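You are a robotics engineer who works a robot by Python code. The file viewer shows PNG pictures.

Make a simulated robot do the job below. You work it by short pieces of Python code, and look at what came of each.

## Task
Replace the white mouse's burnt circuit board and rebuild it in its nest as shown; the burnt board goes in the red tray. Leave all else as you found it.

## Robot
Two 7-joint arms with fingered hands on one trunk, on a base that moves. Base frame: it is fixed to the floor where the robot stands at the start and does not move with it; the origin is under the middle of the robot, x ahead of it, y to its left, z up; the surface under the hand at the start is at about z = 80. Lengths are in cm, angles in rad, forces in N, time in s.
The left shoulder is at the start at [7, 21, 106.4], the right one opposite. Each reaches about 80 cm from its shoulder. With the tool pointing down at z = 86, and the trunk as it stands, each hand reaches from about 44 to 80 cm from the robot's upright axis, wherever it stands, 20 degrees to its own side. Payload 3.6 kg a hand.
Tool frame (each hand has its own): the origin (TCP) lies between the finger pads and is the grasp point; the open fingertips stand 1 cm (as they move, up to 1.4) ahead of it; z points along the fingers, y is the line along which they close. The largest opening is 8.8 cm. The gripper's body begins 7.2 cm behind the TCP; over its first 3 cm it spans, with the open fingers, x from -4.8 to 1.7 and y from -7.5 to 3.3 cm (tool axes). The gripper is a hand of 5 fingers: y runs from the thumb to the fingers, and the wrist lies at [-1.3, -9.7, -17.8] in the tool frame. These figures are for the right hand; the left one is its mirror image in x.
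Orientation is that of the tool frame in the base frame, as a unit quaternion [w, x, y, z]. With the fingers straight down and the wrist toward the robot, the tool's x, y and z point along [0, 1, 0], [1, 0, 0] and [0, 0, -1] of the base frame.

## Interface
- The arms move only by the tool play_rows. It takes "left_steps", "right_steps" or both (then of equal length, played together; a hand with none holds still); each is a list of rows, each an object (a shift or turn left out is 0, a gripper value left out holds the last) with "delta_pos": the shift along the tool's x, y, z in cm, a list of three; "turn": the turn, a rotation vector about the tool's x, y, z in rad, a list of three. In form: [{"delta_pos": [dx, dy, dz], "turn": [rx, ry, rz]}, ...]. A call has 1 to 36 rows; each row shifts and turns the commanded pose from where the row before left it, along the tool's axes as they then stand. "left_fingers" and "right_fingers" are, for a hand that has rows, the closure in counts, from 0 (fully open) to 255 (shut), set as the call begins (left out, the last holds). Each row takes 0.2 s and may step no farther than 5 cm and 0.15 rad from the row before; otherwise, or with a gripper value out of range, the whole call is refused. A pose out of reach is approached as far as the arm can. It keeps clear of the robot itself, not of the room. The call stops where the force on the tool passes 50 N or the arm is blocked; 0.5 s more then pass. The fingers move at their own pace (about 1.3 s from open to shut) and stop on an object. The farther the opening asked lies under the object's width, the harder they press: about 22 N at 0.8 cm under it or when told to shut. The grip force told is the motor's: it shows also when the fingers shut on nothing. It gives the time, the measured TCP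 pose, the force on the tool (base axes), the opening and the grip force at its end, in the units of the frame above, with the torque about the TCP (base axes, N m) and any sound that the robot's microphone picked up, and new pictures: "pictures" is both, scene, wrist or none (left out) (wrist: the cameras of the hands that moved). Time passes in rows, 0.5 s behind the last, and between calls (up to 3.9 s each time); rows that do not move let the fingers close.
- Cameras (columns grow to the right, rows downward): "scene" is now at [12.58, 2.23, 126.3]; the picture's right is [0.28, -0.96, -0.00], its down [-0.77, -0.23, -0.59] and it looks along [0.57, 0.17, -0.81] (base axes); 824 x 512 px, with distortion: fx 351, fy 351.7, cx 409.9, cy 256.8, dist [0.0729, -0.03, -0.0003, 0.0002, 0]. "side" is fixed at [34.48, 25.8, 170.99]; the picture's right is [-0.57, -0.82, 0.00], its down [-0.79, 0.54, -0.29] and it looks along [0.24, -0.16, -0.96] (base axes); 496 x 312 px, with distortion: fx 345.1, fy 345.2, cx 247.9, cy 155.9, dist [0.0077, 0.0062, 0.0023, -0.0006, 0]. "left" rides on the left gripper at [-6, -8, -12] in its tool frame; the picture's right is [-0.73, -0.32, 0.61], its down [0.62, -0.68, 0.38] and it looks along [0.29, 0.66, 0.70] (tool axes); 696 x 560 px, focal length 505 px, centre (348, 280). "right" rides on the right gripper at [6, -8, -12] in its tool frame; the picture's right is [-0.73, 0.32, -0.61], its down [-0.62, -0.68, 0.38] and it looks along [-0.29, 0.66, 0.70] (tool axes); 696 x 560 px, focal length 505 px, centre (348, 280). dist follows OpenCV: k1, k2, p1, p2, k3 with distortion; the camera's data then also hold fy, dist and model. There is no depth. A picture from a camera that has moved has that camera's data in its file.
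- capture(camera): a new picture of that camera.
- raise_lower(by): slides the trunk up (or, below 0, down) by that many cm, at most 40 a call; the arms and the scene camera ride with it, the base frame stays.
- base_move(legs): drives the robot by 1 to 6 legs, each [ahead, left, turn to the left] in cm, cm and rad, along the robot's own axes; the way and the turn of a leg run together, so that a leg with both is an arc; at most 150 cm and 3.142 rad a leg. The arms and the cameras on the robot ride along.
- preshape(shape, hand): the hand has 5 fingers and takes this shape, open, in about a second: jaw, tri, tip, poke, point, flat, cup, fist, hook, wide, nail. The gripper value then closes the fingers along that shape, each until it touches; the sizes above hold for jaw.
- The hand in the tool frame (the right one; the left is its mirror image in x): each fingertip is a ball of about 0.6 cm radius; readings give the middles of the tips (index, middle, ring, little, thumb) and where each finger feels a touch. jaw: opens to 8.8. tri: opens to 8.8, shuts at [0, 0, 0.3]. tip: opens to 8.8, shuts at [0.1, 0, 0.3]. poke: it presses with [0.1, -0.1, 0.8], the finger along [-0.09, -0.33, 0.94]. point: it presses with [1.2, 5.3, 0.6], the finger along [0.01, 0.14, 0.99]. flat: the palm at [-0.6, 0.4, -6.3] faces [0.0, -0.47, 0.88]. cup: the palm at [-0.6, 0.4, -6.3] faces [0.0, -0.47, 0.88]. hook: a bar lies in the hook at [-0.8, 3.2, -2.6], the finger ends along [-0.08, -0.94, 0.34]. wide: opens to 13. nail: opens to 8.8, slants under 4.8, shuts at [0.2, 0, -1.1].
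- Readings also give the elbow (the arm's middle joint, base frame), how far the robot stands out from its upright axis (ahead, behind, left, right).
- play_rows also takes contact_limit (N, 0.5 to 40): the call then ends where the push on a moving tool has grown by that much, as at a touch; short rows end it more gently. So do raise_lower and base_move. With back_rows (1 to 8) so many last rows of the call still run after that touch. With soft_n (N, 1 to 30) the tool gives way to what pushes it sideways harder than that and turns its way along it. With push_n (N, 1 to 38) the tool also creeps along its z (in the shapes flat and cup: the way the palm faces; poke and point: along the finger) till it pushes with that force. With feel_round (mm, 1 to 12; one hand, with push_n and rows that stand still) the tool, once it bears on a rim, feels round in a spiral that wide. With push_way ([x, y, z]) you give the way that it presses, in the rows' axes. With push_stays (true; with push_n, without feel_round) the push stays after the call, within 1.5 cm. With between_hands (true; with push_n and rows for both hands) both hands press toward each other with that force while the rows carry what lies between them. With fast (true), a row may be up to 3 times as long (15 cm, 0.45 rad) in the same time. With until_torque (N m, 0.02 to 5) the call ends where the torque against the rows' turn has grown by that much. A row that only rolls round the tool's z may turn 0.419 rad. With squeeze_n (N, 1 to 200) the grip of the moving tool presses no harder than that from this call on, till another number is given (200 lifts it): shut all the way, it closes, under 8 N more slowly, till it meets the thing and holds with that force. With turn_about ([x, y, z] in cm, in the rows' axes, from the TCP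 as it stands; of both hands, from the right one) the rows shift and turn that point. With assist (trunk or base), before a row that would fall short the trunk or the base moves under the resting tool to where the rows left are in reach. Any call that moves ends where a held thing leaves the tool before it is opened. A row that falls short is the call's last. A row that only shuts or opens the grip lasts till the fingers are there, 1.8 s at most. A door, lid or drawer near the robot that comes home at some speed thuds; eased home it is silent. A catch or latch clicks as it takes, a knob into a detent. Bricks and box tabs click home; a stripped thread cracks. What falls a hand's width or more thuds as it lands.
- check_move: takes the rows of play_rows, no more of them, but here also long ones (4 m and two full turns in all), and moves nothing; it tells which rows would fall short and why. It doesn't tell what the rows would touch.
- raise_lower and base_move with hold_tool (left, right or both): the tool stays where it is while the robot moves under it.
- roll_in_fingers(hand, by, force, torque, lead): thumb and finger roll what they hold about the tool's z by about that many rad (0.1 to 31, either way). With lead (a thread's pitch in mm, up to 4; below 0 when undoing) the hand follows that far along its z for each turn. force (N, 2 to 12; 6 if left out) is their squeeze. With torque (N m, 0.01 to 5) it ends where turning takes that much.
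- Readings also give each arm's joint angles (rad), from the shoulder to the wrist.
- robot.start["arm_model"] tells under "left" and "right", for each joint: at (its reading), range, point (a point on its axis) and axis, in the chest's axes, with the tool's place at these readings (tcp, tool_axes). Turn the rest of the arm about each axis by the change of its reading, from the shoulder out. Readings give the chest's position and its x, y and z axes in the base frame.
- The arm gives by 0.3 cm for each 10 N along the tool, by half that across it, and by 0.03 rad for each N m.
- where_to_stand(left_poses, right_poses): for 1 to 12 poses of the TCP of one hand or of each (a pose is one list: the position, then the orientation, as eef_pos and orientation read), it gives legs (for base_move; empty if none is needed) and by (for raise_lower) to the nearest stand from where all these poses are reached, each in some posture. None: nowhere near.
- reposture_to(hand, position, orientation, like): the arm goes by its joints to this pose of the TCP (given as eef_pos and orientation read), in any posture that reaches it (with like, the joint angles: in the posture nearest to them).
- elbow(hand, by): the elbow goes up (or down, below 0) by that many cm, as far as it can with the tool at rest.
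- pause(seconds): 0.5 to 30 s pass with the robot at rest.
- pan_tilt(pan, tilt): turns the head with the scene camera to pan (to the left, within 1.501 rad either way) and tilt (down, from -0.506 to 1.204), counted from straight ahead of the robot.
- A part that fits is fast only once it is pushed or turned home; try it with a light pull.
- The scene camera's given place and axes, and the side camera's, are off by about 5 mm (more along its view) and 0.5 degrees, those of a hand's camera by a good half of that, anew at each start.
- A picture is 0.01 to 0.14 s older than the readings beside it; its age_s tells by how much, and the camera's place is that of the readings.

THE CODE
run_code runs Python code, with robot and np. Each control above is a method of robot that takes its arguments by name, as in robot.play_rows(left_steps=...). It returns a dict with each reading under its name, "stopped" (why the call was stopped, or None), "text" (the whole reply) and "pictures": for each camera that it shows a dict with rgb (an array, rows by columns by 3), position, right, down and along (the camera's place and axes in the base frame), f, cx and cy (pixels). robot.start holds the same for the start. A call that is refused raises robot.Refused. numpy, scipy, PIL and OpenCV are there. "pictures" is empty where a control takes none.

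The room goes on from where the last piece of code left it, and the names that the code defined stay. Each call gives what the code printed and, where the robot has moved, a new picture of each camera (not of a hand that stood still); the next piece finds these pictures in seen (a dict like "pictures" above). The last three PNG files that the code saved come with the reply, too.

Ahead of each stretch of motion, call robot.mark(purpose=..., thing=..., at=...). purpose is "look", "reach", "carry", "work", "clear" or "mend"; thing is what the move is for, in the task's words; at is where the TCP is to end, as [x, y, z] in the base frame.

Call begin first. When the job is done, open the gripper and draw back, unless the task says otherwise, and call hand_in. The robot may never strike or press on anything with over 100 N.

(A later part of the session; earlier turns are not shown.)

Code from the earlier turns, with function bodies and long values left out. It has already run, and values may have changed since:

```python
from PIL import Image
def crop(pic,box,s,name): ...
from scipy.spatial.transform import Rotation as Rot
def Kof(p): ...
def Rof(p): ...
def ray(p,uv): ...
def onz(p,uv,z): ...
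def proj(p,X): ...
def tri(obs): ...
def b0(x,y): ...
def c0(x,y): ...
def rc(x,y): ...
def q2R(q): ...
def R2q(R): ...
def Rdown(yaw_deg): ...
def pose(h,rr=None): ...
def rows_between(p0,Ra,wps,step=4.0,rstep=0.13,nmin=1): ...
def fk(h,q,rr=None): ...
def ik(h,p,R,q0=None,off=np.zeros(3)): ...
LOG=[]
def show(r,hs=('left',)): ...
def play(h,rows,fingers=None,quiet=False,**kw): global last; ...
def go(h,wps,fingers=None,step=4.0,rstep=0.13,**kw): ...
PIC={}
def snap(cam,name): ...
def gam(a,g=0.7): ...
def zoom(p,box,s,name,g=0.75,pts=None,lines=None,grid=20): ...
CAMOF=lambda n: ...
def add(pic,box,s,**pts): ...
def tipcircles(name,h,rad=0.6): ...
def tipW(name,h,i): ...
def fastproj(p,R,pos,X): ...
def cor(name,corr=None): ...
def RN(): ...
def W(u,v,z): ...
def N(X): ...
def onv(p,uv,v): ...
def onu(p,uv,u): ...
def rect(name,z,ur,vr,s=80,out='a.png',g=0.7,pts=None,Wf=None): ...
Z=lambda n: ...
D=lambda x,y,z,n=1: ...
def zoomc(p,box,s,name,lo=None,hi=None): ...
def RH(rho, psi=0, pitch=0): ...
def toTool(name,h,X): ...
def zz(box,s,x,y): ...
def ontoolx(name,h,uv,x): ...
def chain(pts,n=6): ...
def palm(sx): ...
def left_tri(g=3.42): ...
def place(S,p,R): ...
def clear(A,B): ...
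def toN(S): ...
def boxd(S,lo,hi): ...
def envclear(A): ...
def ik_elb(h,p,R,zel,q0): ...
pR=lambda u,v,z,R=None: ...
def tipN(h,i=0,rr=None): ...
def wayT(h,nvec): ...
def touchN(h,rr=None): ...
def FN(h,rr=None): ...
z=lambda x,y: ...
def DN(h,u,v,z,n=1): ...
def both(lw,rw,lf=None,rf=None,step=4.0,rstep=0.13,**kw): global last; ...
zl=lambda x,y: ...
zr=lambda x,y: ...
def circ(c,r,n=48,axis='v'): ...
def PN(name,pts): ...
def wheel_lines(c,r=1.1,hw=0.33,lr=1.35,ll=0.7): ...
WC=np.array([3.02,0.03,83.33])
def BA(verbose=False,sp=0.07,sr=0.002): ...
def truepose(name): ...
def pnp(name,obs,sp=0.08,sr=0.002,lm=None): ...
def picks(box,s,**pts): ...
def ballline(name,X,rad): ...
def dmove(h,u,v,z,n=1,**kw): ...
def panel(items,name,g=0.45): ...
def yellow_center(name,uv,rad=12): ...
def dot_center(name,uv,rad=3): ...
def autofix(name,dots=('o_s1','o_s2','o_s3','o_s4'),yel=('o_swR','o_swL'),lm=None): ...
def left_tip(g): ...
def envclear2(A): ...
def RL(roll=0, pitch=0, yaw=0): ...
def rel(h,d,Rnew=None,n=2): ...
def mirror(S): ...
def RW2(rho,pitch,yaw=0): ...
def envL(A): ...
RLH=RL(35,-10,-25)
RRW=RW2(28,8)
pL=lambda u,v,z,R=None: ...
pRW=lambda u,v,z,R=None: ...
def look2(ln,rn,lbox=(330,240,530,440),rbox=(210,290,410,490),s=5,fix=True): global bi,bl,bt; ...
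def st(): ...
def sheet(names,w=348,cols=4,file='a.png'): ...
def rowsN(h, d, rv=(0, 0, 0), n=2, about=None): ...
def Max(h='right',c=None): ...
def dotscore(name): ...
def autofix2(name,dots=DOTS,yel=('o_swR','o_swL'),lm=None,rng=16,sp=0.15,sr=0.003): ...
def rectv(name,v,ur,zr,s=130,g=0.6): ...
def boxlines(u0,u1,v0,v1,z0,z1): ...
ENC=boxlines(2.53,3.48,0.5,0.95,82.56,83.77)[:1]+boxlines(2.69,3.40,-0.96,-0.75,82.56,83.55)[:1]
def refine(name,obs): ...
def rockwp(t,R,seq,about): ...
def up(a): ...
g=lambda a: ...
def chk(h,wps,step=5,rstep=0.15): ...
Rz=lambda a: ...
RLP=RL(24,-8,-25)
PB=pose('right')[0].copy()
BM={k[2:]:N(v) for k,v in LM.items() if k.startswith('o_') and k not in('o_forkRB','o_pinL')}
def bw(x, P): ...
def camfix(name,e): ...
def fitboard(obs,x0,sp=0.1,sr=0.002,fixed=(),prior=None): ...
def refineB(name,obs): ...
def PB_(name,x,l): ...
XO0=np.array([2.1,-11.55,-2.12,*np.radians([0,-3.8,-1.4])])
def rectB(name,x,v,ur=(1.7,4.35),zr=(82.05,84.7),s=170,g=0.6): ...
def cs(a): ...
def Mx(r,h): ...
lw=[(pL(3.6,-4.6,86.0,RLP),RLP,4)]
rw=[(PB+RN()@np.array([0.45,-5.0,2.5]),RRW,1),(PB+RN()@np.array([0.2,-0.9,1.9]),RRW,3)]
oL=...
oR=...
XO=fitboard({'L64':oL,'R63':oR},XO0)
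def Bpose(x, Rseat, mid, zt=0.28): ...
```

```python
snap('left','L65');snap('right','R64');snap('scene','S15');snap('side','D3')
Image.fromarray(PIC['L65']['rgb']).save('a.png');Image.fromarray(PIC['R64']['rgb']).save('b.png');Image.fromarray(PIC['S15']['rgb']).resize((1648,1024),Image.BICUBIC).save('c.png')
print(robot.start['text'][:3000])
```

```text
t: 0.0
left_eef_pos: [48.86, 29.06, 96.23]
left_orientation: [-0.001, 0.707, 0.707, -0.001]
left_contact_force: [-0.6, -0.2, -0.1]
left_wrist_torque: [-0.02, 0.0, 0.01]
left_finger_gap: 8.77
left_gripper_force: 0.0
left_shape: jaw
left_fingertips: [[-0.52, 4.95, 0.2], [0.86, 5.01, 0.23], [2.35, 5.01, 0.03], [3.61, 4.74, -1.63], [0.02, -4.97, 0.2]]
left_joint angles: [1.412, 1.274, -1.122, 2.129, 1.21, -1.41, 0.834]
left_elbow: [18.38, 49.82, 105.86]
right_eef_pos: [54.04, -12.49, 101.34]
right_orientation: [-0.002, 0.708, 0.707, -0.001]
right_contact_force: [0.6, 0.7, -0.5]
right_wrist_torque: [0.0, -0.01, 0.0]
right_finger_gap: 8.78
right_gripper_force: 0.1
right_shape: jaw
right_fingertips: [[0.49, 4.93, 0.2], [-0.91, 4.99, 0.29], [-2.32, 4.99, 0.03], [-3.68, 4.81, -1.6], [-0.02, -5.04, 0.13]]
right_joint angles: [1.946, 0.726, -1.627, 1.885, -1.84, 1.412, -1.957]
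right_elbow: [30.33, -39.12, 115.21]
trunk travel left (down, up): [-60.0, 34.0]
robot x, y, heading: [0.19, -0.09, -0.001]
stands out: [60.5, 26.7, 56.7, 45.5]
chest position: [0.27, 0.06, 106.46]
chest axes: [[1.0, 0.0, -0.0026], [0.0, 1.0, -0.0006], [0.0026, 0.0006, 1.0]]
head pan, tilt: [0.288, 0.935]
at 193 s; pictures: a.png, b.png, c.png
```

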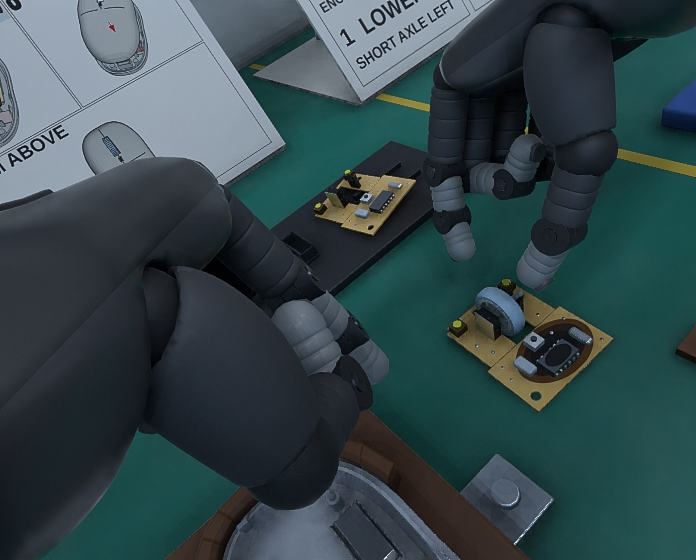

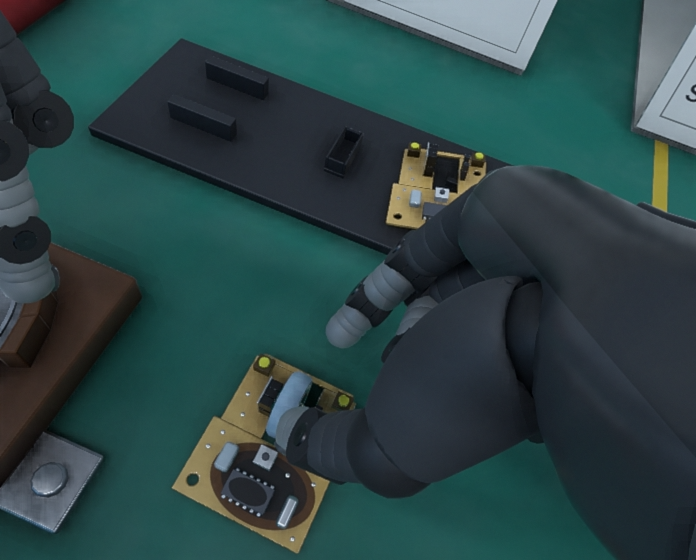

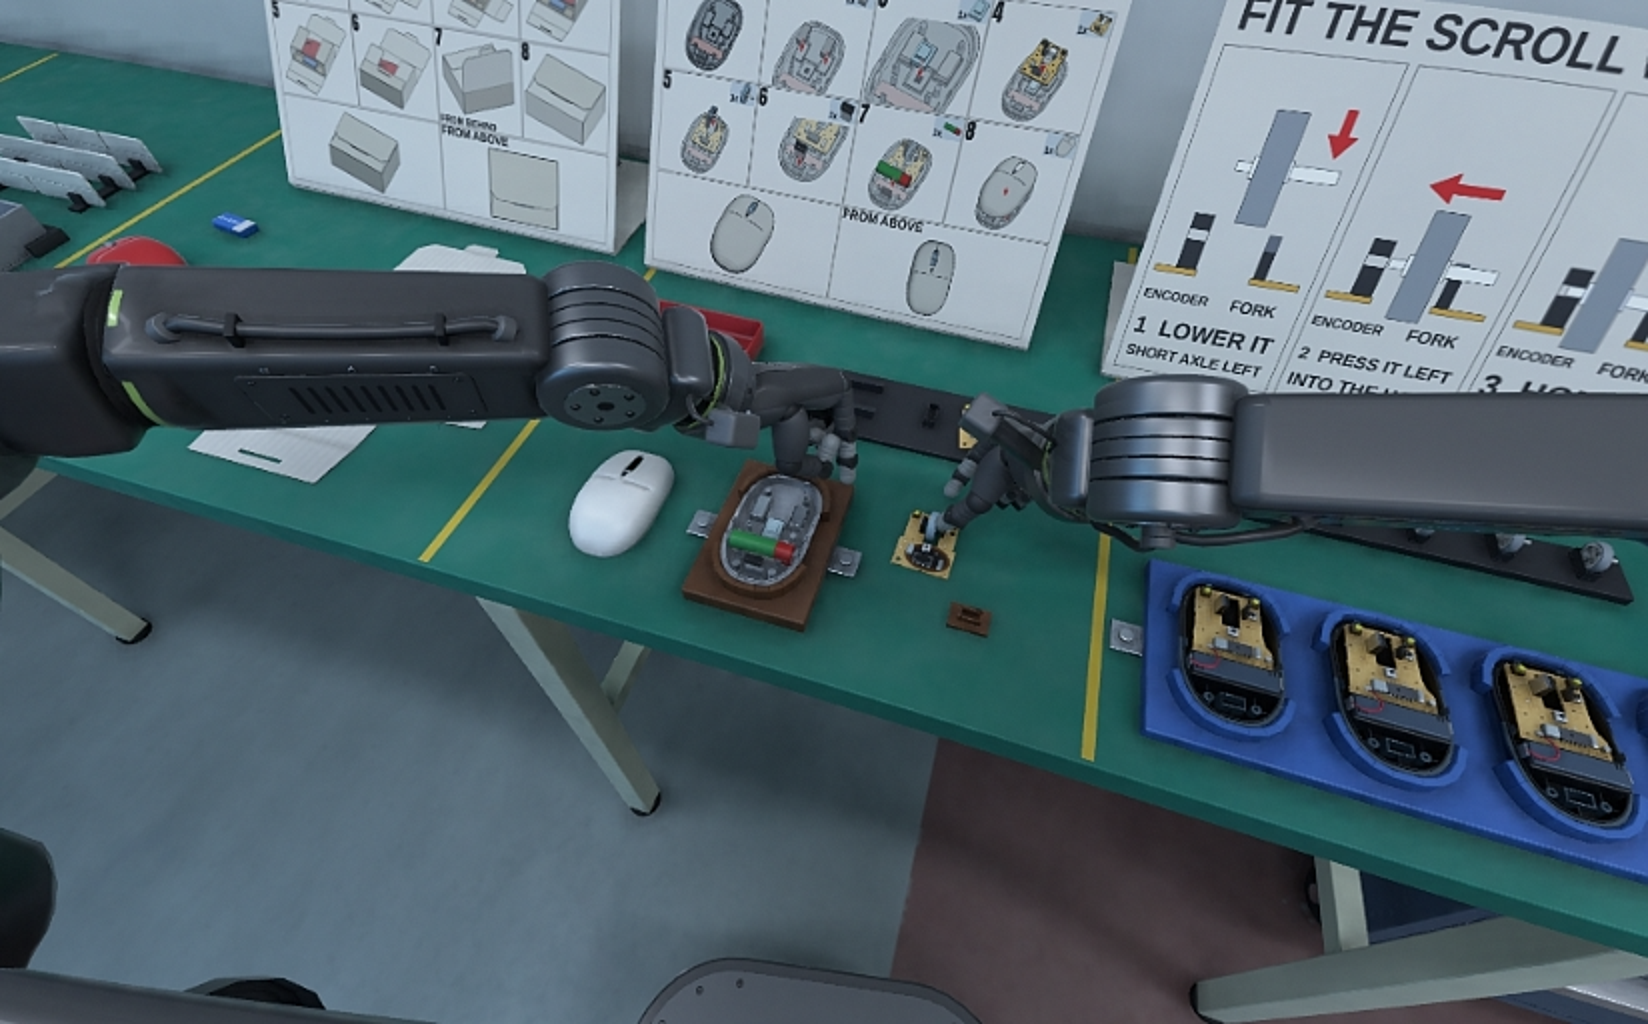

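```python
zoom(PIC['L65'],(300,150,430,250),8,'a.png')
zoom(PIC['L65'],(435,265,625,420),6,'b.png')
zoom(PIC['R64'],(380,125,500,235),8,'c.png')
print(sorted(PIC.keys()))
print(len(LOG))
for i,r in enumerate(LOG):
    if 'sound' in r['text']:
        print(i,r['t'],[l for l in r['text'].split('\n') if 'sound' in l])
```

```text
['D0', 'D1', 'D2', 'D3', 'L0', 'L1', 'L10', 'L11', 'L12', 'L13', 'L14', 'L15', 'L16', 'L17', 'L18', 'L19', 'L2', 'L20', 'L21', 'L22', 'L23', 'L24', 'L25', 'L26', 'L27', 'L28', 'L29', 'L3', 'L30', 'L31', 'L32', 'L33', 'L34', 'L35', 'L36', 'L37', 'L38', 'L39', 'L4', 'L40', 'L41', 'L42', 'L43', 'L44', 'L45', 'L46', 'L47', 'L48', 'L49', 'L5', 'L50', 'L51', 'L52', 'L53', 'L54', 'L55', 'L56', 'L57', 'L58', 'L59', 'L6', 'L60', 'L61', 'L62', 'L63', 'L64', 'L65', 'L7', 'L8', 'L9', 'R0', 'R1', 'R10', 'R11', 'R12', 'R13', 'R14', 'R15', 'R16', 'R17', 'R18', 'R19', 'R2', 'R20', 'R21', 'R22', 'R23', 'R24', 'R25', 'R26', 'R27', 'R28', 'R29', 'R3', 'R30', 'R31', 'R32', 'R33', 'R34', 'R35', 'R36', 'R37', 'R38', 'R39', 'R4', 'R40', 'R41', 'R42', 'R43', 'R44', 'R45', 'R46', 'R47', 'R48', 'R49', 'R5', 'R50', 'R51', 'R52', 'R53', 'R54', 'R55', 'R56', 'R57', 'R58', 'R59', 'R6', 'R60', 'R61', 'R62', 'R63', 'R64', 'R7', 'R8', 'R9', 'S0', 'S1', 'S10', 'S11', 'S12', 'S13', 'S14', 'S15', 'S3', 'S4', 'S5', 'S6', 'S7', 'S8', 'S9']
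106
at 193 s; pictures: a.png, b.png, c.png
```

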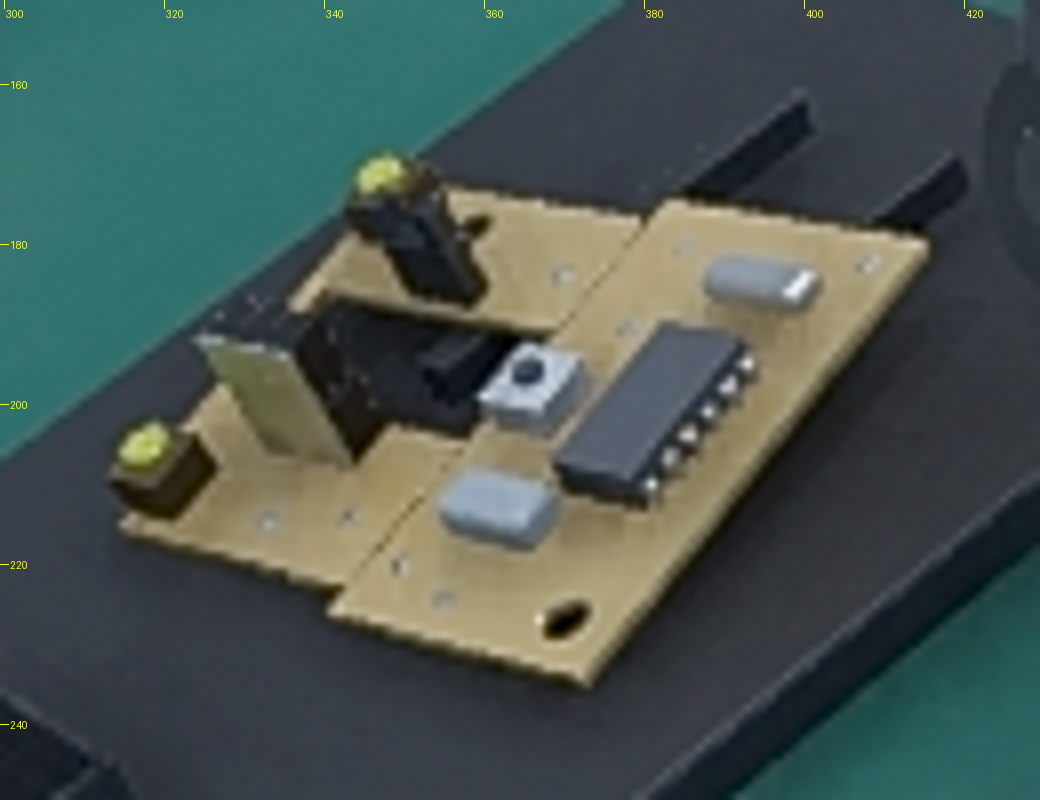

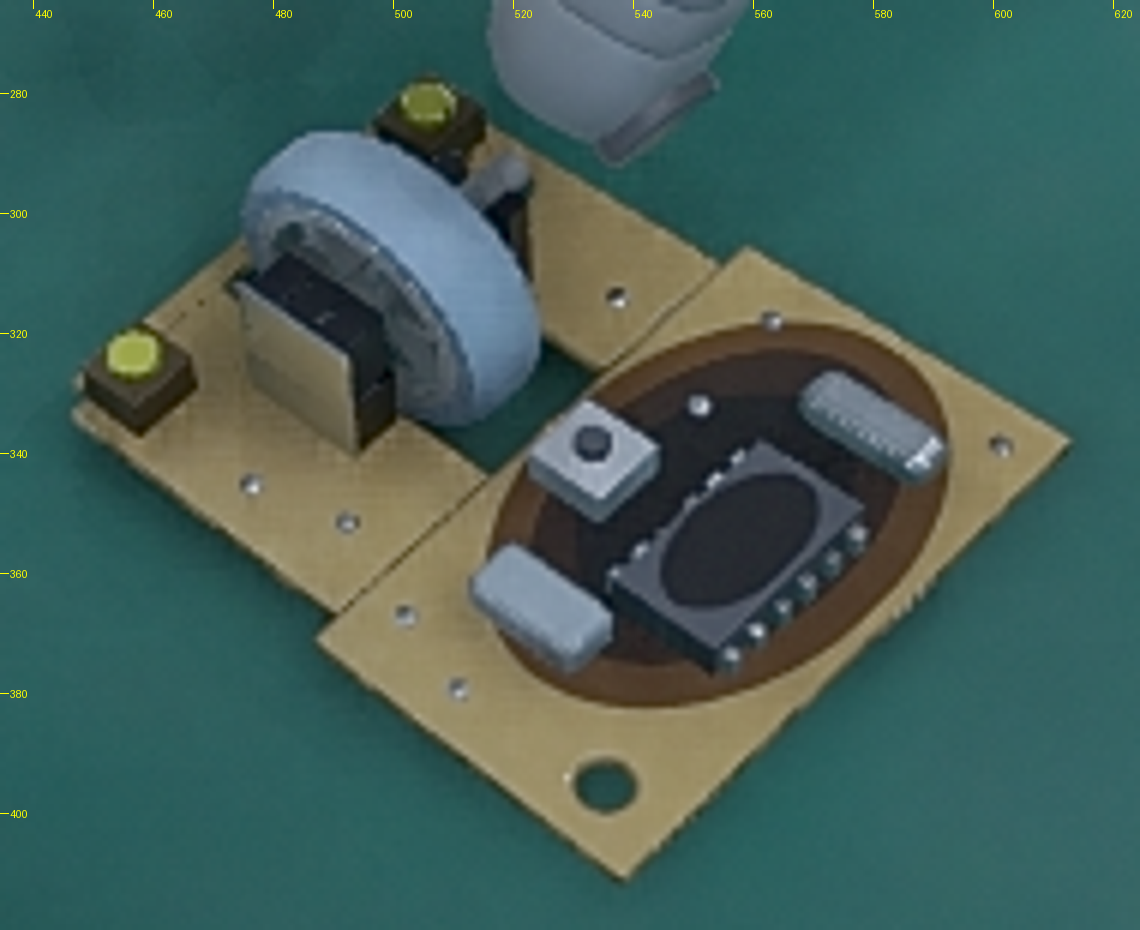

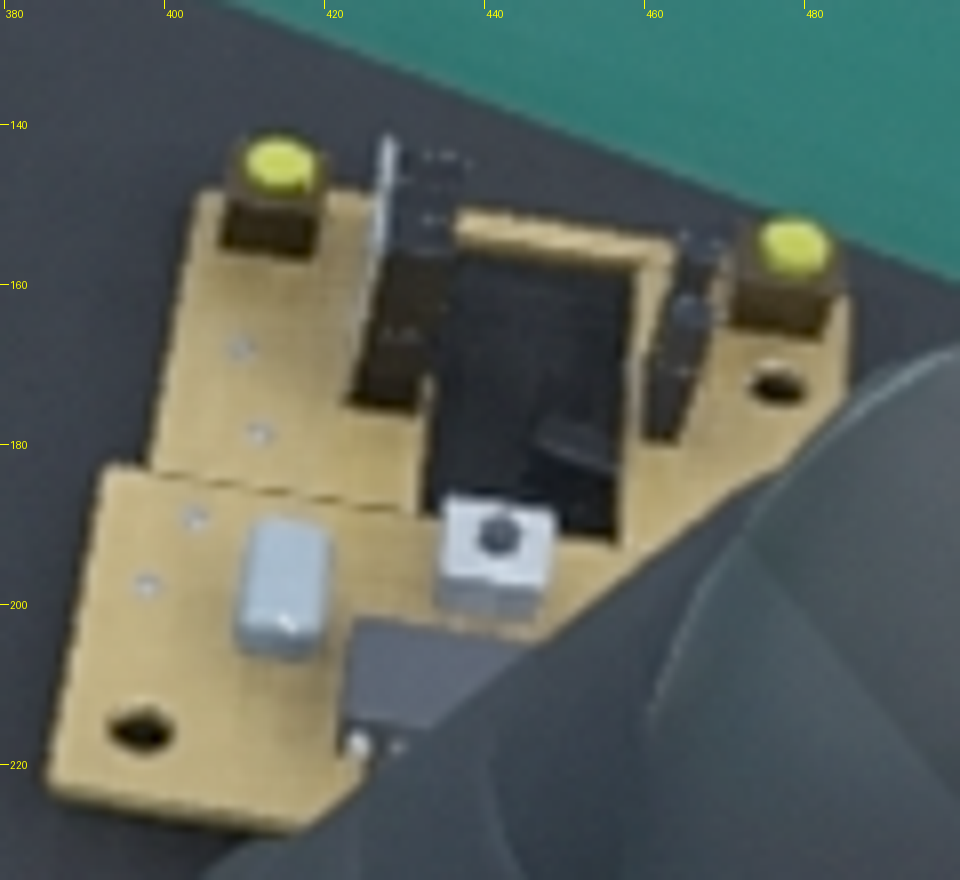

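```python
std=('t:','left_eef','left_ori','left_contact','left_wrist','left_finger_gap','left_fingertips','left_grip','left_shape','left_joint','left_elbow','right_eef','right_ori','right_contact','right_wrist','right_finger_gap','right_fingertips','right_grip','right_shape','right_joint','right_elbow','trunk travel','robot x','stands out','chest','head pan','left_touch','right_touch','left_mean','right_mean')
for i,r in enumerate(LOG):
    ex=[l for l in r['text'].split('\n') if not l.startswith(std) and l.strip()]
    print(i,r['t'],'L',FN('left',r).round(0),r['left_gripper_force'],'R',FN('right',r).round(0),r['right_gripper_force'],r['right_finger_gap'],N(pose('right',r)[0]).round(2),r['stopped'],' | '.join(ex)[:160])
```

```text
[ 1.1  -7.18 83.93] None left joints allow a turn about the tool's z of: [2.094, -1.745]
62 118.3 L [-0. -1. -0.] 0.1 R [ 1.  0. -0.] 0.1 0.0 [ 1.25 -7.15 83.87] None left joints allow a turn about the tool's z of: [0.0, 0.0]
63 123.2 L [-1.  0. -1.] 0.1 R [0. 1. 0.] 0.1 3.16 [ 2.93 -0.28 85.5 ] None left joints allow a turn about the tool's z of: [0.0, 0.0] | right joints allow a turn about the tool's z of: [2.269, -2.967]
64 124.8 L [ 2.  1. 14.] 0.1 R [ 0. -0. -0.] 0.1 3.16 [ 2.89 -0.32 85.51] None left_still pressing with: 12 | left joints allow a turn about the tool's z of: [0.0, 0.0]
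65 126.3 L [2. 1. 8.] 0.0 R [ 0. -0. -0.] 0.2 2.98 [ 3.15 -0.05 84.14] None left_still pressing with: 12 | right joints allow a turn about the tool's z of: [2.269, -2.967]
66 127.5 L [ 2. -1. 12.] 0.0 R [ 1. -0.  0.] 10.1 2.0 [ 2.99  0.17 83.94] None left_still pressing with: 12 | right joints allow a turn about the tool's z of: [2.269, -2.967]
67 129.3 L [ 1. -0. 12.] 0.0 R [ 1. -1.  7.] 6.5 1.38 [ 3.03 -0.86 84.27] None left_still pressing with: 12 | right joints allow a turn about the tool's z of: [2.443, -2.967]
68 131.5 L [-0. -0. 12.] 0.1 R [ 0.  0. -0.] 0.0 2.77 [ 2.91  0.66 83.79] None left_still pressing with: 12 | right joints allow a turn about the tool's z of: [2.269, -2.967]
69 133.3 L [-0. -2. 13.] 0.1 R [2. 4. 0.] 8.2 1.69 [ 3.09  0.76 83.91] None left_still pressing with: 12 | right joints allow a turn about the tool's z of: [2.269, -2.967]
70 135.1 L [-1. -4. 13.] 0.1 R [ 2. 17.  4.] 0.2 1.23 [ 2.96  0.39 83.95] None left_still pressing with: 12 | right joints allow a turn about the tool's z of: [2.443, -2.967]
71 136.6 L [1. 2. 8.] 0.0 R [ 2. 21.  6.] 1.2 1.0 [ 2.97  0.26 83.89] None left_still pressing with: 12 | right joints allow a turn about the tool's z of: [4.887, -2.967]
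72 137.6 L [ 3.  7. 12.] 0.1 R [-2.  4.  4.] 0.3 1.04 [ 3.28  0.44 83.88] None left_still pressing with: 12 | right joints allow a turn about the tool's z of: [2.094, -2.793]
73 139.2 L [ 3.  9. 14.] 0.0 R [-2.  3.  3.] 0.9 1.04 [ 3.28  0.45 83.88] None left_still pressing with: 12 | left joints allow a turn about the tool's z of: [0.0, 0.0]
74 141.2 L [-2.  3. 12.] 0.1 R [ 2. 24.  4.] 0.1 0.98 [ 2.76 -0.04 83.8 ] None left_still pressing with: 12 | right joints allow a turn about the tool's z of: [2.269, -2.967]
75 143.2 L [ 0.  1. 11.] 0.1 R [ 1. 34.  5.] 21.9 0.81 [ 2.72 -0.   83.79] None left_still pressing with: 12 | right joints allow a turn about the tool's z of: [2.269, -2.967]
76 144.3 L [ 2.  4. 13.] 0.0 R [-2. 20.  4.] 21.8 0.74 [ 2.89 -0.03 83.93] None left_still pressing with: 12 | right joints allow a turn about the tool's z of: [2.094, -2.443]
77 145.4 L [ 3.  3. 17.] 0.1 R [-2. 18.  4.] 21.7 0.74 [ 2.88 -0.02 83.94] None left_still pressing with: 20 | left joints allow a turn about the tool's z of: [0.0, 0.0]
78 146.6 L [ 3.  2. 20.] 0.1 R [-2. 17. -6.] 22.5 0.73 [ 2.91  0.02 83.94] None left_still pressing with: 20 | right joints allow a turn about the tool's z of: [1.92, -2.443]
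79 147.6 L [ 4.  5. 20.] 0.0 R [4. 1. 8.] 22.2 0.58 [ 3.06  0.35 84.34] None left_still pressing with: 20 | right joints allow a turn about the tool's z of: [1.92, -0.873]
80 151.1 L [ 1.  2. 21.] 0.1 R [1. 0. 0.] 0.0 2.05 [ 3.03  0.26 84.07] None left_still pressing with: 20 | right joints allow a turn about the tool's z of: [6.283, -2.967]
81 153.0 L [ 7.  3. 14.] 0.1 R [ 0. -0.  0.] 0.0 2.05 [ 3.11  0.2  83.93] None left_still pressing with: 12 | left joints allow a turn about the tool's z of: [0.0, 0.0]
82 154.4 L [-1.  1.  1.] 0.0 R [1. 1. 1.] 2.3 2.07 [ 3.1   0.19 83.94] None left joints allow a turn about the tool's z of: [0.0, 0.0]
83 155.6 L [-0.  2. 12.] 0.0 R [ 0. -0.  1.] 0.4 2.02 [ 3.09  0.28 83.86] None left_still pressing with: 12 | left joints allow a turn about the tool's z of: [0.0, 0.0]
84 156.7 L [-1.  4. 12.] 0.1 R [-0. -1.  0.] 0.1 2.09 [ 2.98  0.8  83.82] None left_still pressing with: 12 | right joints allow a turn about the tool's z of: [6.283, -2.967]
85 159.2 L [2. 2. 9.] 0.0 R [ 1. 11.  3.] 8.7 1.51 [ 3.1   0.43 83.59] None left_still pressing with: 12 | right joints allow a turn about the tool's z of: [6.283, -2.967]
86 161.8 L [ 3.  0. 11.] 0.1 R [ 1. 19.  4.] 0.8 0.82 [ 3.13  0.11 83.62] None left_still pressing with: 12 | right joints allow a turn about the tool's z of: [6.283, -2.793]
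87 162.8 L [-0.  2. 12.] 0.2 R [1. 4. 0.] 0.3 1.08 [ 3.05  0.58 83.63] None left_still pressing with: 12 | right joints allow a turn about the tool's z of: [6.283, -2.967]
88 164.4 L [-3.  5. 14.] 0.0 R [-1. -0.  0.] 0.1 2.3 [ 3.09 -0.04 83.74] None left_still pressing with: 12 | right joints allow a turn about the tool's z of: [2.269, -2.967]
89 165.6 L [-5.  6. 13.] 0.1 R [ 1. -0.  0.] 20.3 1.35 [ 3.18  0.02 83.76] None left_still pressing with: 12 | right joints allow a turn about the tool's z of: [2.269, -2.967]
90 166.6 L [-8. 11. 13.] 0.1 R [  5. -10.   9.] 19.7 1.39 [ 3.05  0.34 83.83] None left_still pressing with: 12 | right joints allow a turn about the tool's z of: [2.269, -2.967]
91 167.6 L [-9.  9. 14.] 0.0 R [ 4. -2.  4.] 19.9 1.39 [ 2.94  0.01 83.91] None left_still pressing with: 12 | right joints allow a turn about the tool's z of: [2.269, -2.967]
92 169.2 L [0. 0. 0.] 0.0 R [0. 0. 4.] 20.5 1.4 [ 3.01 -0.05 83.73] None left joints allow a turn about the tool's z of: [0.0, 0.0]
93 171.2 L [-0.  1. 25.] 0.1 R [3. 2. 3.] 20.2 1.39 [ 3.   -0.13 84.  ] None left_still pressing with: 24 | left joints allow a turn about the tool's z of: [0.0, 0.0]
94 172.7 L [-5.  3. 25.] 0.1 R [ 2. -2.  2.] 4.8 0.03 [ 3.23 -0.76 84.89] stopped in row 3 (right hand): the held thing left the tool; the commanded pose is now the measured one left_still pressing with: 24 | right joints allow a turn about the tool's z of: [2.269, -2.967] | stopped in row 3 (right hand): the held thing left the tool; t
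95 174.5 L [-1. -1.  0.] 0.1 R [-0.  1.  0.] 0.1 2.63 [ 3.28  0.09 83.79] None left joints allow a turn about the tool's z of: [0.0, 0.0] | right joints allow a turn about the tool's z of: [2.269, -2.967]
96 175.5 L [-0. -1.  1.] 0.0 R [-0. -0.  0.] 9.1 2.08 [ 3.08 -0.07 83.78] None right joints allow a turn about the tool's z of: [2.269, -2.967]
97 178.0 L [ 1. -0. -1.] 0.1 R [-0. -0.  0.] 8.9 2.12 [ 3.03 -0.26 85.92] None right joints allow a turn about the tool's z of: [2.269, -2.967]
98 180.5 L [0. 0. 1.] 0.0 R [-0.  0.  0.] 9.1 1.98 [  5.09 -11.65  82.52] None left joints allow a turn about the tool's z of: [0.175, -2.793] | right joints allow a turn about the tool's z of: [6.283, -2.443]
99 182.1 L [ 0.  1. -0.] 0.1 R [0. 0. 0.] 9.2 2.02 [  5.15 -11.61  81.65] stopped in row 4 (right hand): the force on the tool changed by as much as was asked; the commanded pose now lies on the row's line, as far along as the tool got right joints allow a turn about the tool's z of: [6.283, -2.443] | stopped in row 4 (right hand): the force on the tool changed by as much as was asked; the com
100 183.9 L [-0.  0.  0.] 0.1 R [-0.  1.  0.] 0.1 2.95 [  5.31 -11.76  83.19] None right joints allow a turn about the tool's z of: [6.283, -2.443]
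101 186.2 L [-0. -0.  1.] 0.0 R [-0.  0. -0.] 0.1 2.95 [  5.47 -18.2   84.22] None left joints allow a turn about the tool's z of: [4.189, -0.524] | right joints allow a turn about the tool's z of: [2.793, -2.094]
102 187.2 L [-0. -0. -0.] 0.1 R [ 1. -1. -0.] 0.0 2.95 [  5.46 -18.2   84.22] None left joints allow a turn about the tool's z of: [4.189, -0.524]
103 189.0 L [-1.  2. 19.] 0.0 R [-0.  0.  0.] 0.1 2.95 [  5.27 -18.27  84.17] None left joints allow a turn about the tool's z of: [4.363, -0.524]
104 190.5 L [ 1. -0.  1.] 0.1 R [-1.  1.  0.] 0.0 2.95 [  5.38 -18.11  84.17] None left joints allow a turn about the tool's z of: [4.189, -0.524]
105 192.6 L [ 0. -0.  0.] 0.1 R [-0.  1.  1.] 0.1 2.43 [  5.54 -12.44  83.69] None left joints allow a turn about the tool's z of: [0.175, -2.793] | right joints allow a turn about the tool's z of: [6.283, -2.443]
at 193 s; pictures: none, as the robot has not moved
```

```python
for i,r in enumerate(LOG[:62]):
    ex=[l for l in r['text'].split('\n') if not l.startswith(std) and l.strip() and 'joints allow' not in l]
    print(i,r['t'],'L',FN('left',r).round(0).astype(int),r['left_gripper_force'],'R',FN('right',r).round(0).astype(int),r['right_gripper_force'],r['right_finger_gap'],N(pose('right',r)[0]).round(1),' | '.join(ex)[:50])
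print(LOG[75]['text'])
```

```text
0 6.3 L [0 0 0] 0.0 R [ 0  0 -1] 0.1 8.78 [ 13.3 -17.9 101.3] 
1 8.7 L [0 1 0] 0.1 R [ 0  0 -1] 0.1 8.78 [ 13.3 -17.9 101.3] 
2 9.7 L [-1  0  0] 0.1 R [ 1 -1  0] 0.1 8.78 [ 13.3 -17.9 101.3] 
3 11.1 L [0 0 0] 12.0 R [0 0 0] 0.0 8.78 [ 13.3 -17.9 101.3] 
4 12.8 L [ 0  0 -1] 12.3 R [0 0 0] 0.1 8.78 [ 13.3 -17.9 101.3] 
5 14.4 L [1 1 1] 11.5 R [ 0  0 -1] 0.0 8.78 [ 13.3 -17.9 101.3] 
6 16.2 L [1 0 1] 0.0 R [0 0 0] 0.0 8.78 [ 13.3 -17.9 101.3] 
7 16.9 L [0 1 0] 0.1 R [0 0 0] 0.0 8.78 [ 13.3 -17.9 101.3] 
8 18.1 L [0 0 0] 9.9 R [0 0 0] 0.0 8.78 [ 13.3 -17.9 101.3] 
9 19.7 L [ 0  0 -1] 9.5 R [0 0 0] 0.0 8.78 [ 13.3 -17.9 101.3] 
10 20.9 L [-1  1  1] 10.5 R [0 0 0] 0.1 8.78 [ 13.3 -17.9 101.3] 
11 26.2 L [ 1 -1  1] 9.7 R [0 0 0] 0.1 0.0 [ 1.1 -6.6 83.7] 
12 29.2 L [0 0 1] 10.0 R [0 0 3] 0.1 0.0 [ 1.4 -3.8 82.2] stopped in row 9 (right hand): the force on the to
13 30.8 L [-1  2  1] 9.1 R [ 0 -6  4] 0.2 0.0 [ 1.5 -3.8 82.2] right_still pressing with: 8
14 32.2 L [-1  4  1] 9.7 R [  1 -16   2] 0.0 0.0 [ 1.6 -3.8 82.2] right_still pressing with: 20
15 34.8 L [-2  6  1] 17.8 R [ -6 -14   8] 0.0 0.0 [ 1.3 -2.9 82.4] right_still pressing with: 20
16 36.8 L [-1  0 -2] 18.4 R [0 0 1] 0.1 0.0 [ 1.1 -5.4 82.7] 
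17 38.4 L [0 1 3] 12.0 R [0 0 0] 0.1 0.0 [ 1.1 -5.3 82.7] 
18 39.8 L [ 0  1 10] 12.2 R [0 0 0] 0.0 0.0 [ 1.1 -5.4 82.7] 
19 41.4 L [ 1 -1  1] 12.2 R [1 0 0] 0.1 0.0 [ 1.1 -5.4 82.7] 
20 42.8 L [ 0  0 -1] 11.8 R [0 0 0] 0.1 0.0 [ 1.1 -5.3 82.7] 
21 43.8 L [-2 -1  2] 12.7 R [0 0 0] 0.0 0.0 [ 1.1 -5.4 82.7] 
22 45.6 L [-1  0  1] 0.0 R [0 0 0] 0.0 0.0 [ 1.1 -5.3 82.7] 
23 46.4 L [0 0 0] 0.0 R [0 0 0] 0.1 0.0 [ 1.1 -5.4 82.7] 
24 47.6 L [0 0 1] 7.7 R [0 0 0] 0.0 0.0 [ 1.1 -5.3 82.7] 
25 49.1 L [ 0  0 -1] 8.3 R [0 0 0] 0.2 0.0 [ 1.1 -5.3 82.7] 
26 50.1 L [ 0 -1  2] 7.8 R [0 0 0] 0.0 0.0 [ 1.1 -5.4 82.7] 
27 52.4 L [ 1 -2  1] 7.9 R [ 0 -2 -1] 0.0 0.0 [ 1.2 -4.  82.3] stopped in row 8 (right hand): the force on the to
28 54.7 L [0 1 3] 8.1 R [ 1 -8 -5] 0.1 0.0 [ 1.2 -3.8 82.9] right_still pressing with: 8
29 57.3 L [-1  2  4] 8.1 R [  6 -19   1] 0.0 0.0 [ 1.5 -3.4 82.4] right_still pressing with: 22 | heard: pop
30 60.4 L [0 0 1] 4.7 R [0 0 0] 0.1 0.0 [ 0.9 -4.8 82.7] stopped in row 3 (left hand): the force on the too
31 62.1 L [0 0 0] 0.0 R [0 0 0] 0.0 0.0 [ 0.9 -4.8 82.7] 
32 63.6 L [-1  0 -1] 0.1 R [0 0 0] 0.0 0.0 [ 1.1 -7.3 83.8] 
33 64.8 L [0 0 0] 7.3 R [0 0 0] 0.0 0.0 [ 1.1 -7.3 83.8] 
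34 66.6 L [0 0 0] 6.9 R [0 0 0] 0.0 0.0 [ 1.1 -7.3 83.8] 
35 68.8 L [ 0 -1 -1] 6.5 R [0 1 0] 0.0 0.0 [ 1.1 -7.3 83.8] 
36 70.6 L [-1  0  1] 6.4 R [ 0 -1  0] 0.0 0.0 [ 1.1 -7.3 83.8] stopped in row 7 (left hand): the force on the too
37 72.0 L [0 0 1] 0.2 R [0 0 0] 0.0 0.0 [ 1.1 -7.3 83.8] 
38 74.3 L [0 0 0] 0.1 R [0 1 0] 0.1 0.0 [ 1.1 -7.3 83.8] 
39 81.1 L [0 1 1] 0.0 R [0 0 0] 0.1 0.0 [ 1.1 -7.3 83.8] 
40 82.4 L [0 0 0] 0.1 R [0 1 0] 0.1 0.0 [ 1.1 -7.3 83.8] 
41 83.6 L [0 0 1] 5.3 R [0 0 0] 0.1 0.0 [ 1.1 -7.3 83.8] 
42 85.6 L [1 5 2] 5.1 R [0 0 0] 0.2 0.0 [ 1.1 -7.2 83.8] 
43 88.1 L [0 1 0] 0.0 R [0 0 0] 0.0 0.0 [ 1.2 -7.2 83.9] 
44 89.2 L [0 0 0] 0.1 R [ 0 -1  1] 0.1 0.0 [ 1.2 -7.2 83.9] 
45 90.7 L [1 0 2] 20.3 R [0 0 0] 0.0 0.0 [ 1.2 -7.2 83.9] 
46 92.6 L [0 7 4] 19.8 R [0 0 0] 0.2 0.0 [ 1.  -7.1 83.9] 
47 94.2 L [2 3 3] 19.8 R [0 0 0] 0.0 0.0 [ 1.1 -7.3 84. ] 
48 96.7 L [ 3 13  5] 20.1 R [0 0 0] 0.0 0.0 [ 1.3 -7.1 83.8] 
49 98.2 L [1 4 1] 19.9 R [0 0 0] 0.0 0.0 [ 1.2 -7.3 83.9] 
50 100.7 L [0 0 0] 0.1 R [0 0 0] 0.2 0.0 [ 1.2 -7.4 83.9] 
51 101.6 L [0 0 0] 0.1 R [0 0 0] 0.1 0.0 [ 1.2 -7.4 83.9] 
52 102.2 L [1 0 0] 0.1 R [1 0 0] 0.0 0.0 [ 1.2 -7.4 83.9] 
53 103.8 L [0 0 1] 19.8 R [0 0 0] 0.1 0.0 [ 1.2 -7.4 83.9] 
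54 105.0 L [0 0 1] 0.1 R [0 0 0] 0.1 0.0 [ 1.2 -7.4 83.9] 
55 106.4 L [0 0 0] 0.1 R [0 0 0] 0.0 0.0 [ 1.2 -7.4 83.9] 
56 107.0 L [0 0 0] 0.1 R [0 1 0] 0.1 0.0 [ 1.2 -7.4 83.9] 
57 108.2 L [0 0 1] 19.9 R [0 0 0] 0.1 0.0 [ 1.2 -7.4 83.9] 
58 110.4 L [-1  9  7] 20.2 R [0 0 0] 0.0 0.0 [ 1.1 -7.1 83.8] 
59 112.2 L [-2 14  9] 19.6 R [0 0 0] 0.1 0.0 [ 1.1 -7.1 83.8] 
60 113.4 L [-1  2  5] 19.4 R [ 0 -1  0] 0.1 0.0 [ 1.1 -7.2 84. ] 
61 116.0 L [0 0 0] 0.1 R [0 0 0] 0.1 0.0 [ 1.1 -7.2 83.9] 
t: 143.2
left_eef_pos: [47.39, 8.72, 83.03]
left_orientation: [0.212, 0.834, 0.456, -0.229]
left_contact_force: [0.4, 0.6, 10.8]
left_still pressing with: 12
left_wrist_torque: [0.0, 0.11, -0.02]
left_finger_gap: 0.0
left_gripper_force: 0.1
left_shape: poke
left_fingertips: [[-0.44, -0.76, -0.16], [0.66, -0.26, -3.82], [2.13, -0.52, -4.71], [3.07, -0.68, -5.24], [-0.46, -0.21, -3.38]]
left_touch: [[0.15, -0.82, 0.38], -, -, -, -]
left_joint angles: [1.426, 1.021, -1.752, 1.986, 1.646, -0.365, 0.436]
left_elbow: [25.17, 45.63, 103.21]
right_eef_pos: [47.2, 7.23, 83.79]
right_orientation: [-0.214, 0.727, 0.638, 0.137]
right_contact_force: [7.3, 33.7, 4.9]
right_wrist_torque: [0.01, -0.04, 0.43]
right_finger_gap: 0.81
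right_gripper_force: 21.9
right_shape: tip
right_fingertips: [[0.4, 1.25, 0.45], [-0.72, -0.1, -4.81], [-2.01, -0.53, -5.57], [-3.02, -0.4, -5.87], [0.16, -1.01, 0.13]]
right_touch: [[0.19, 1.39, 0.0], -, -, -, [-0.03, -0.73, 0.23]]
right_joint angles: [1.529, 0.424, -1.73, 2.002, -2.328, 1.122, -1.059]
right_elbow: [35.87, -30.87, 104.39]
right joints allow a turn about the tool's z of: [2.269, -2.967]
trunk travel left (down, up): [-60.3, 33.7]
robot x, y, heading: [0.19, -0.08, -0.001]
stands out: [53.1, 26.7, 53.2, 36.4]
chest position: [0.33, 0.77, 106.37]
chest axes: [[1.0, 0.0003, -0.0023], [-0.0003, 1.0, -0.0066], [0.0023, 0.0066, 1.0]]
head pan, tilt: [0.122, 0.92]
at 193 s; pictures: none, as the robot has not moved
```

```python
def autoobs(name,x,keys):
    o={k:PB_(name,x,[BM[k]])[0] for k in keys}
    return refineB(name,o)
def overlay(name,x,box,s,file,hands=('right',)):
    L=[PB_(name,x,l) for l in wheel_lines(WC,1.08,0.32)]+[PB_(name,x,l) for l in ENC]
    for h in hands:
        t,R=PIC[name][h+'_pose']
        for i in (0,4): L.append(ballline(name,t+R@PIC[name][h+'_tips'][i],0.6))
    zoom(PIC[name],box,s,file,pts=PB_(name,x,list(BM.values())),lines=L)
overlay('L65',XO,(420,210,630,420),5,'a.png')
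overlay('R64',XO,(160,290,400,560),4,'b.png')
```

```text
at 193 s; pictures: a.png, b.png
```

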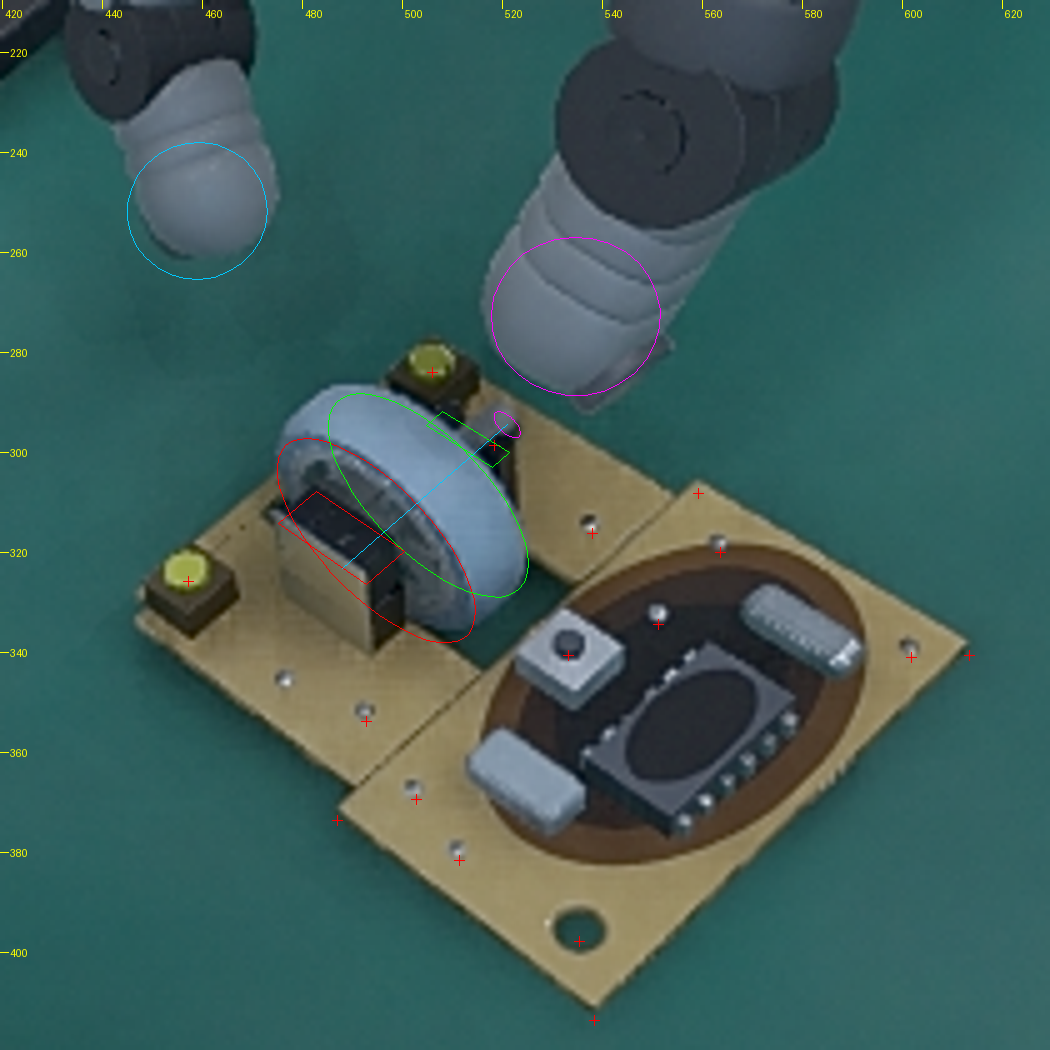

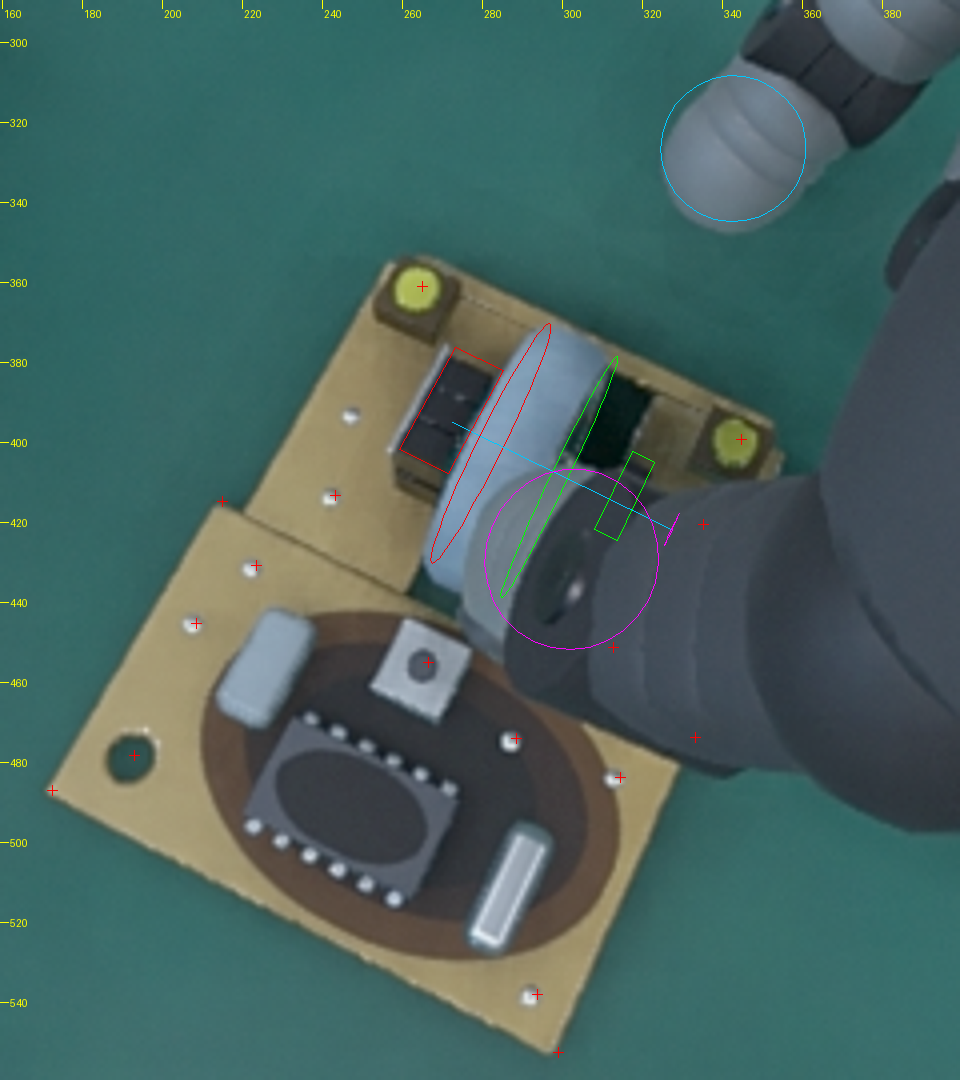

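```python
Qy=Rot.from_rotvec([0,0,XO[5]]).as_matrix()
Rg=Qy@RRW
pg=W(4.98,-11.60,81.65)
robot.mark(purpose='mend',thing='burnt board with wheel',at=pg.tolist())
lw=[(pL(3.2,3.9,85.8),RLH,6)]
rw=[(pg+np.array([0,0,1.2]),Rg,3),(pg,Rg,3)]
both(lw,rw,rf=168,squeeze_n=9)
print(N(pose('right')[0]).round(2),tipN('right',0).round(2),tipN('right',4).round(2),touchN('right'))
snap('left','L66');snap('right','R65')
overlay('R65',XO,(200,250,440,520),4,'b.png')
Image.fromarray(PIC['L66']['rgb']).save('a.png')
```

```text
left pos [48.74, 11.23, 85.91] yaw -30.3 z [-0.19, -0.562, -0.805] F [0.5, 0.3, -0.3] T [-0.01, 0.0, 0.02] gap 0.0 grip 0.0 poke
   tips [[-0.18, 0.03, 0.23], [0.66, -0.26, -3.82], [2.13, -0.52, -4.71], [3.07, -0.68, -5.24], [-0.51, -0.33, -3.36]] q [1.403, 1.089, -1.641, 1.943, 1.892, -0.473, 0.19]
right pos [47.08, -4.79, 81.54] yaw -13.7 z [-0.007, 0.484, -0.875] F [-0.2, 0.3, -0.7] T [0.03, 0.0, 0.01] gap 2.84 grip 0.0 tip
   tips [[-0.05, 2.1, 0.41], [-0.65, -0.34, -4.01], [-2.11, -0.59, -4.6], [-3.1, -0.71, -5.21], [0.07, -2.21, 0.14]] q [1.59, 0.737, -1.901, 2.183, -2.428, 1.051, -0.965]
   t 194.5 stopped None | left joints allow a turn about the tool's z of: [1.396, 0.0] | right joints allow a turn about the tool's z of: [6.283, -2.618]
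[  4.87 -11.83  81.54] [  6.91 -11.78  80.87] [  2.68 -11.59  81.75] []
at 195 s; pictures: scene, right, left, side, b.png, a.png
```

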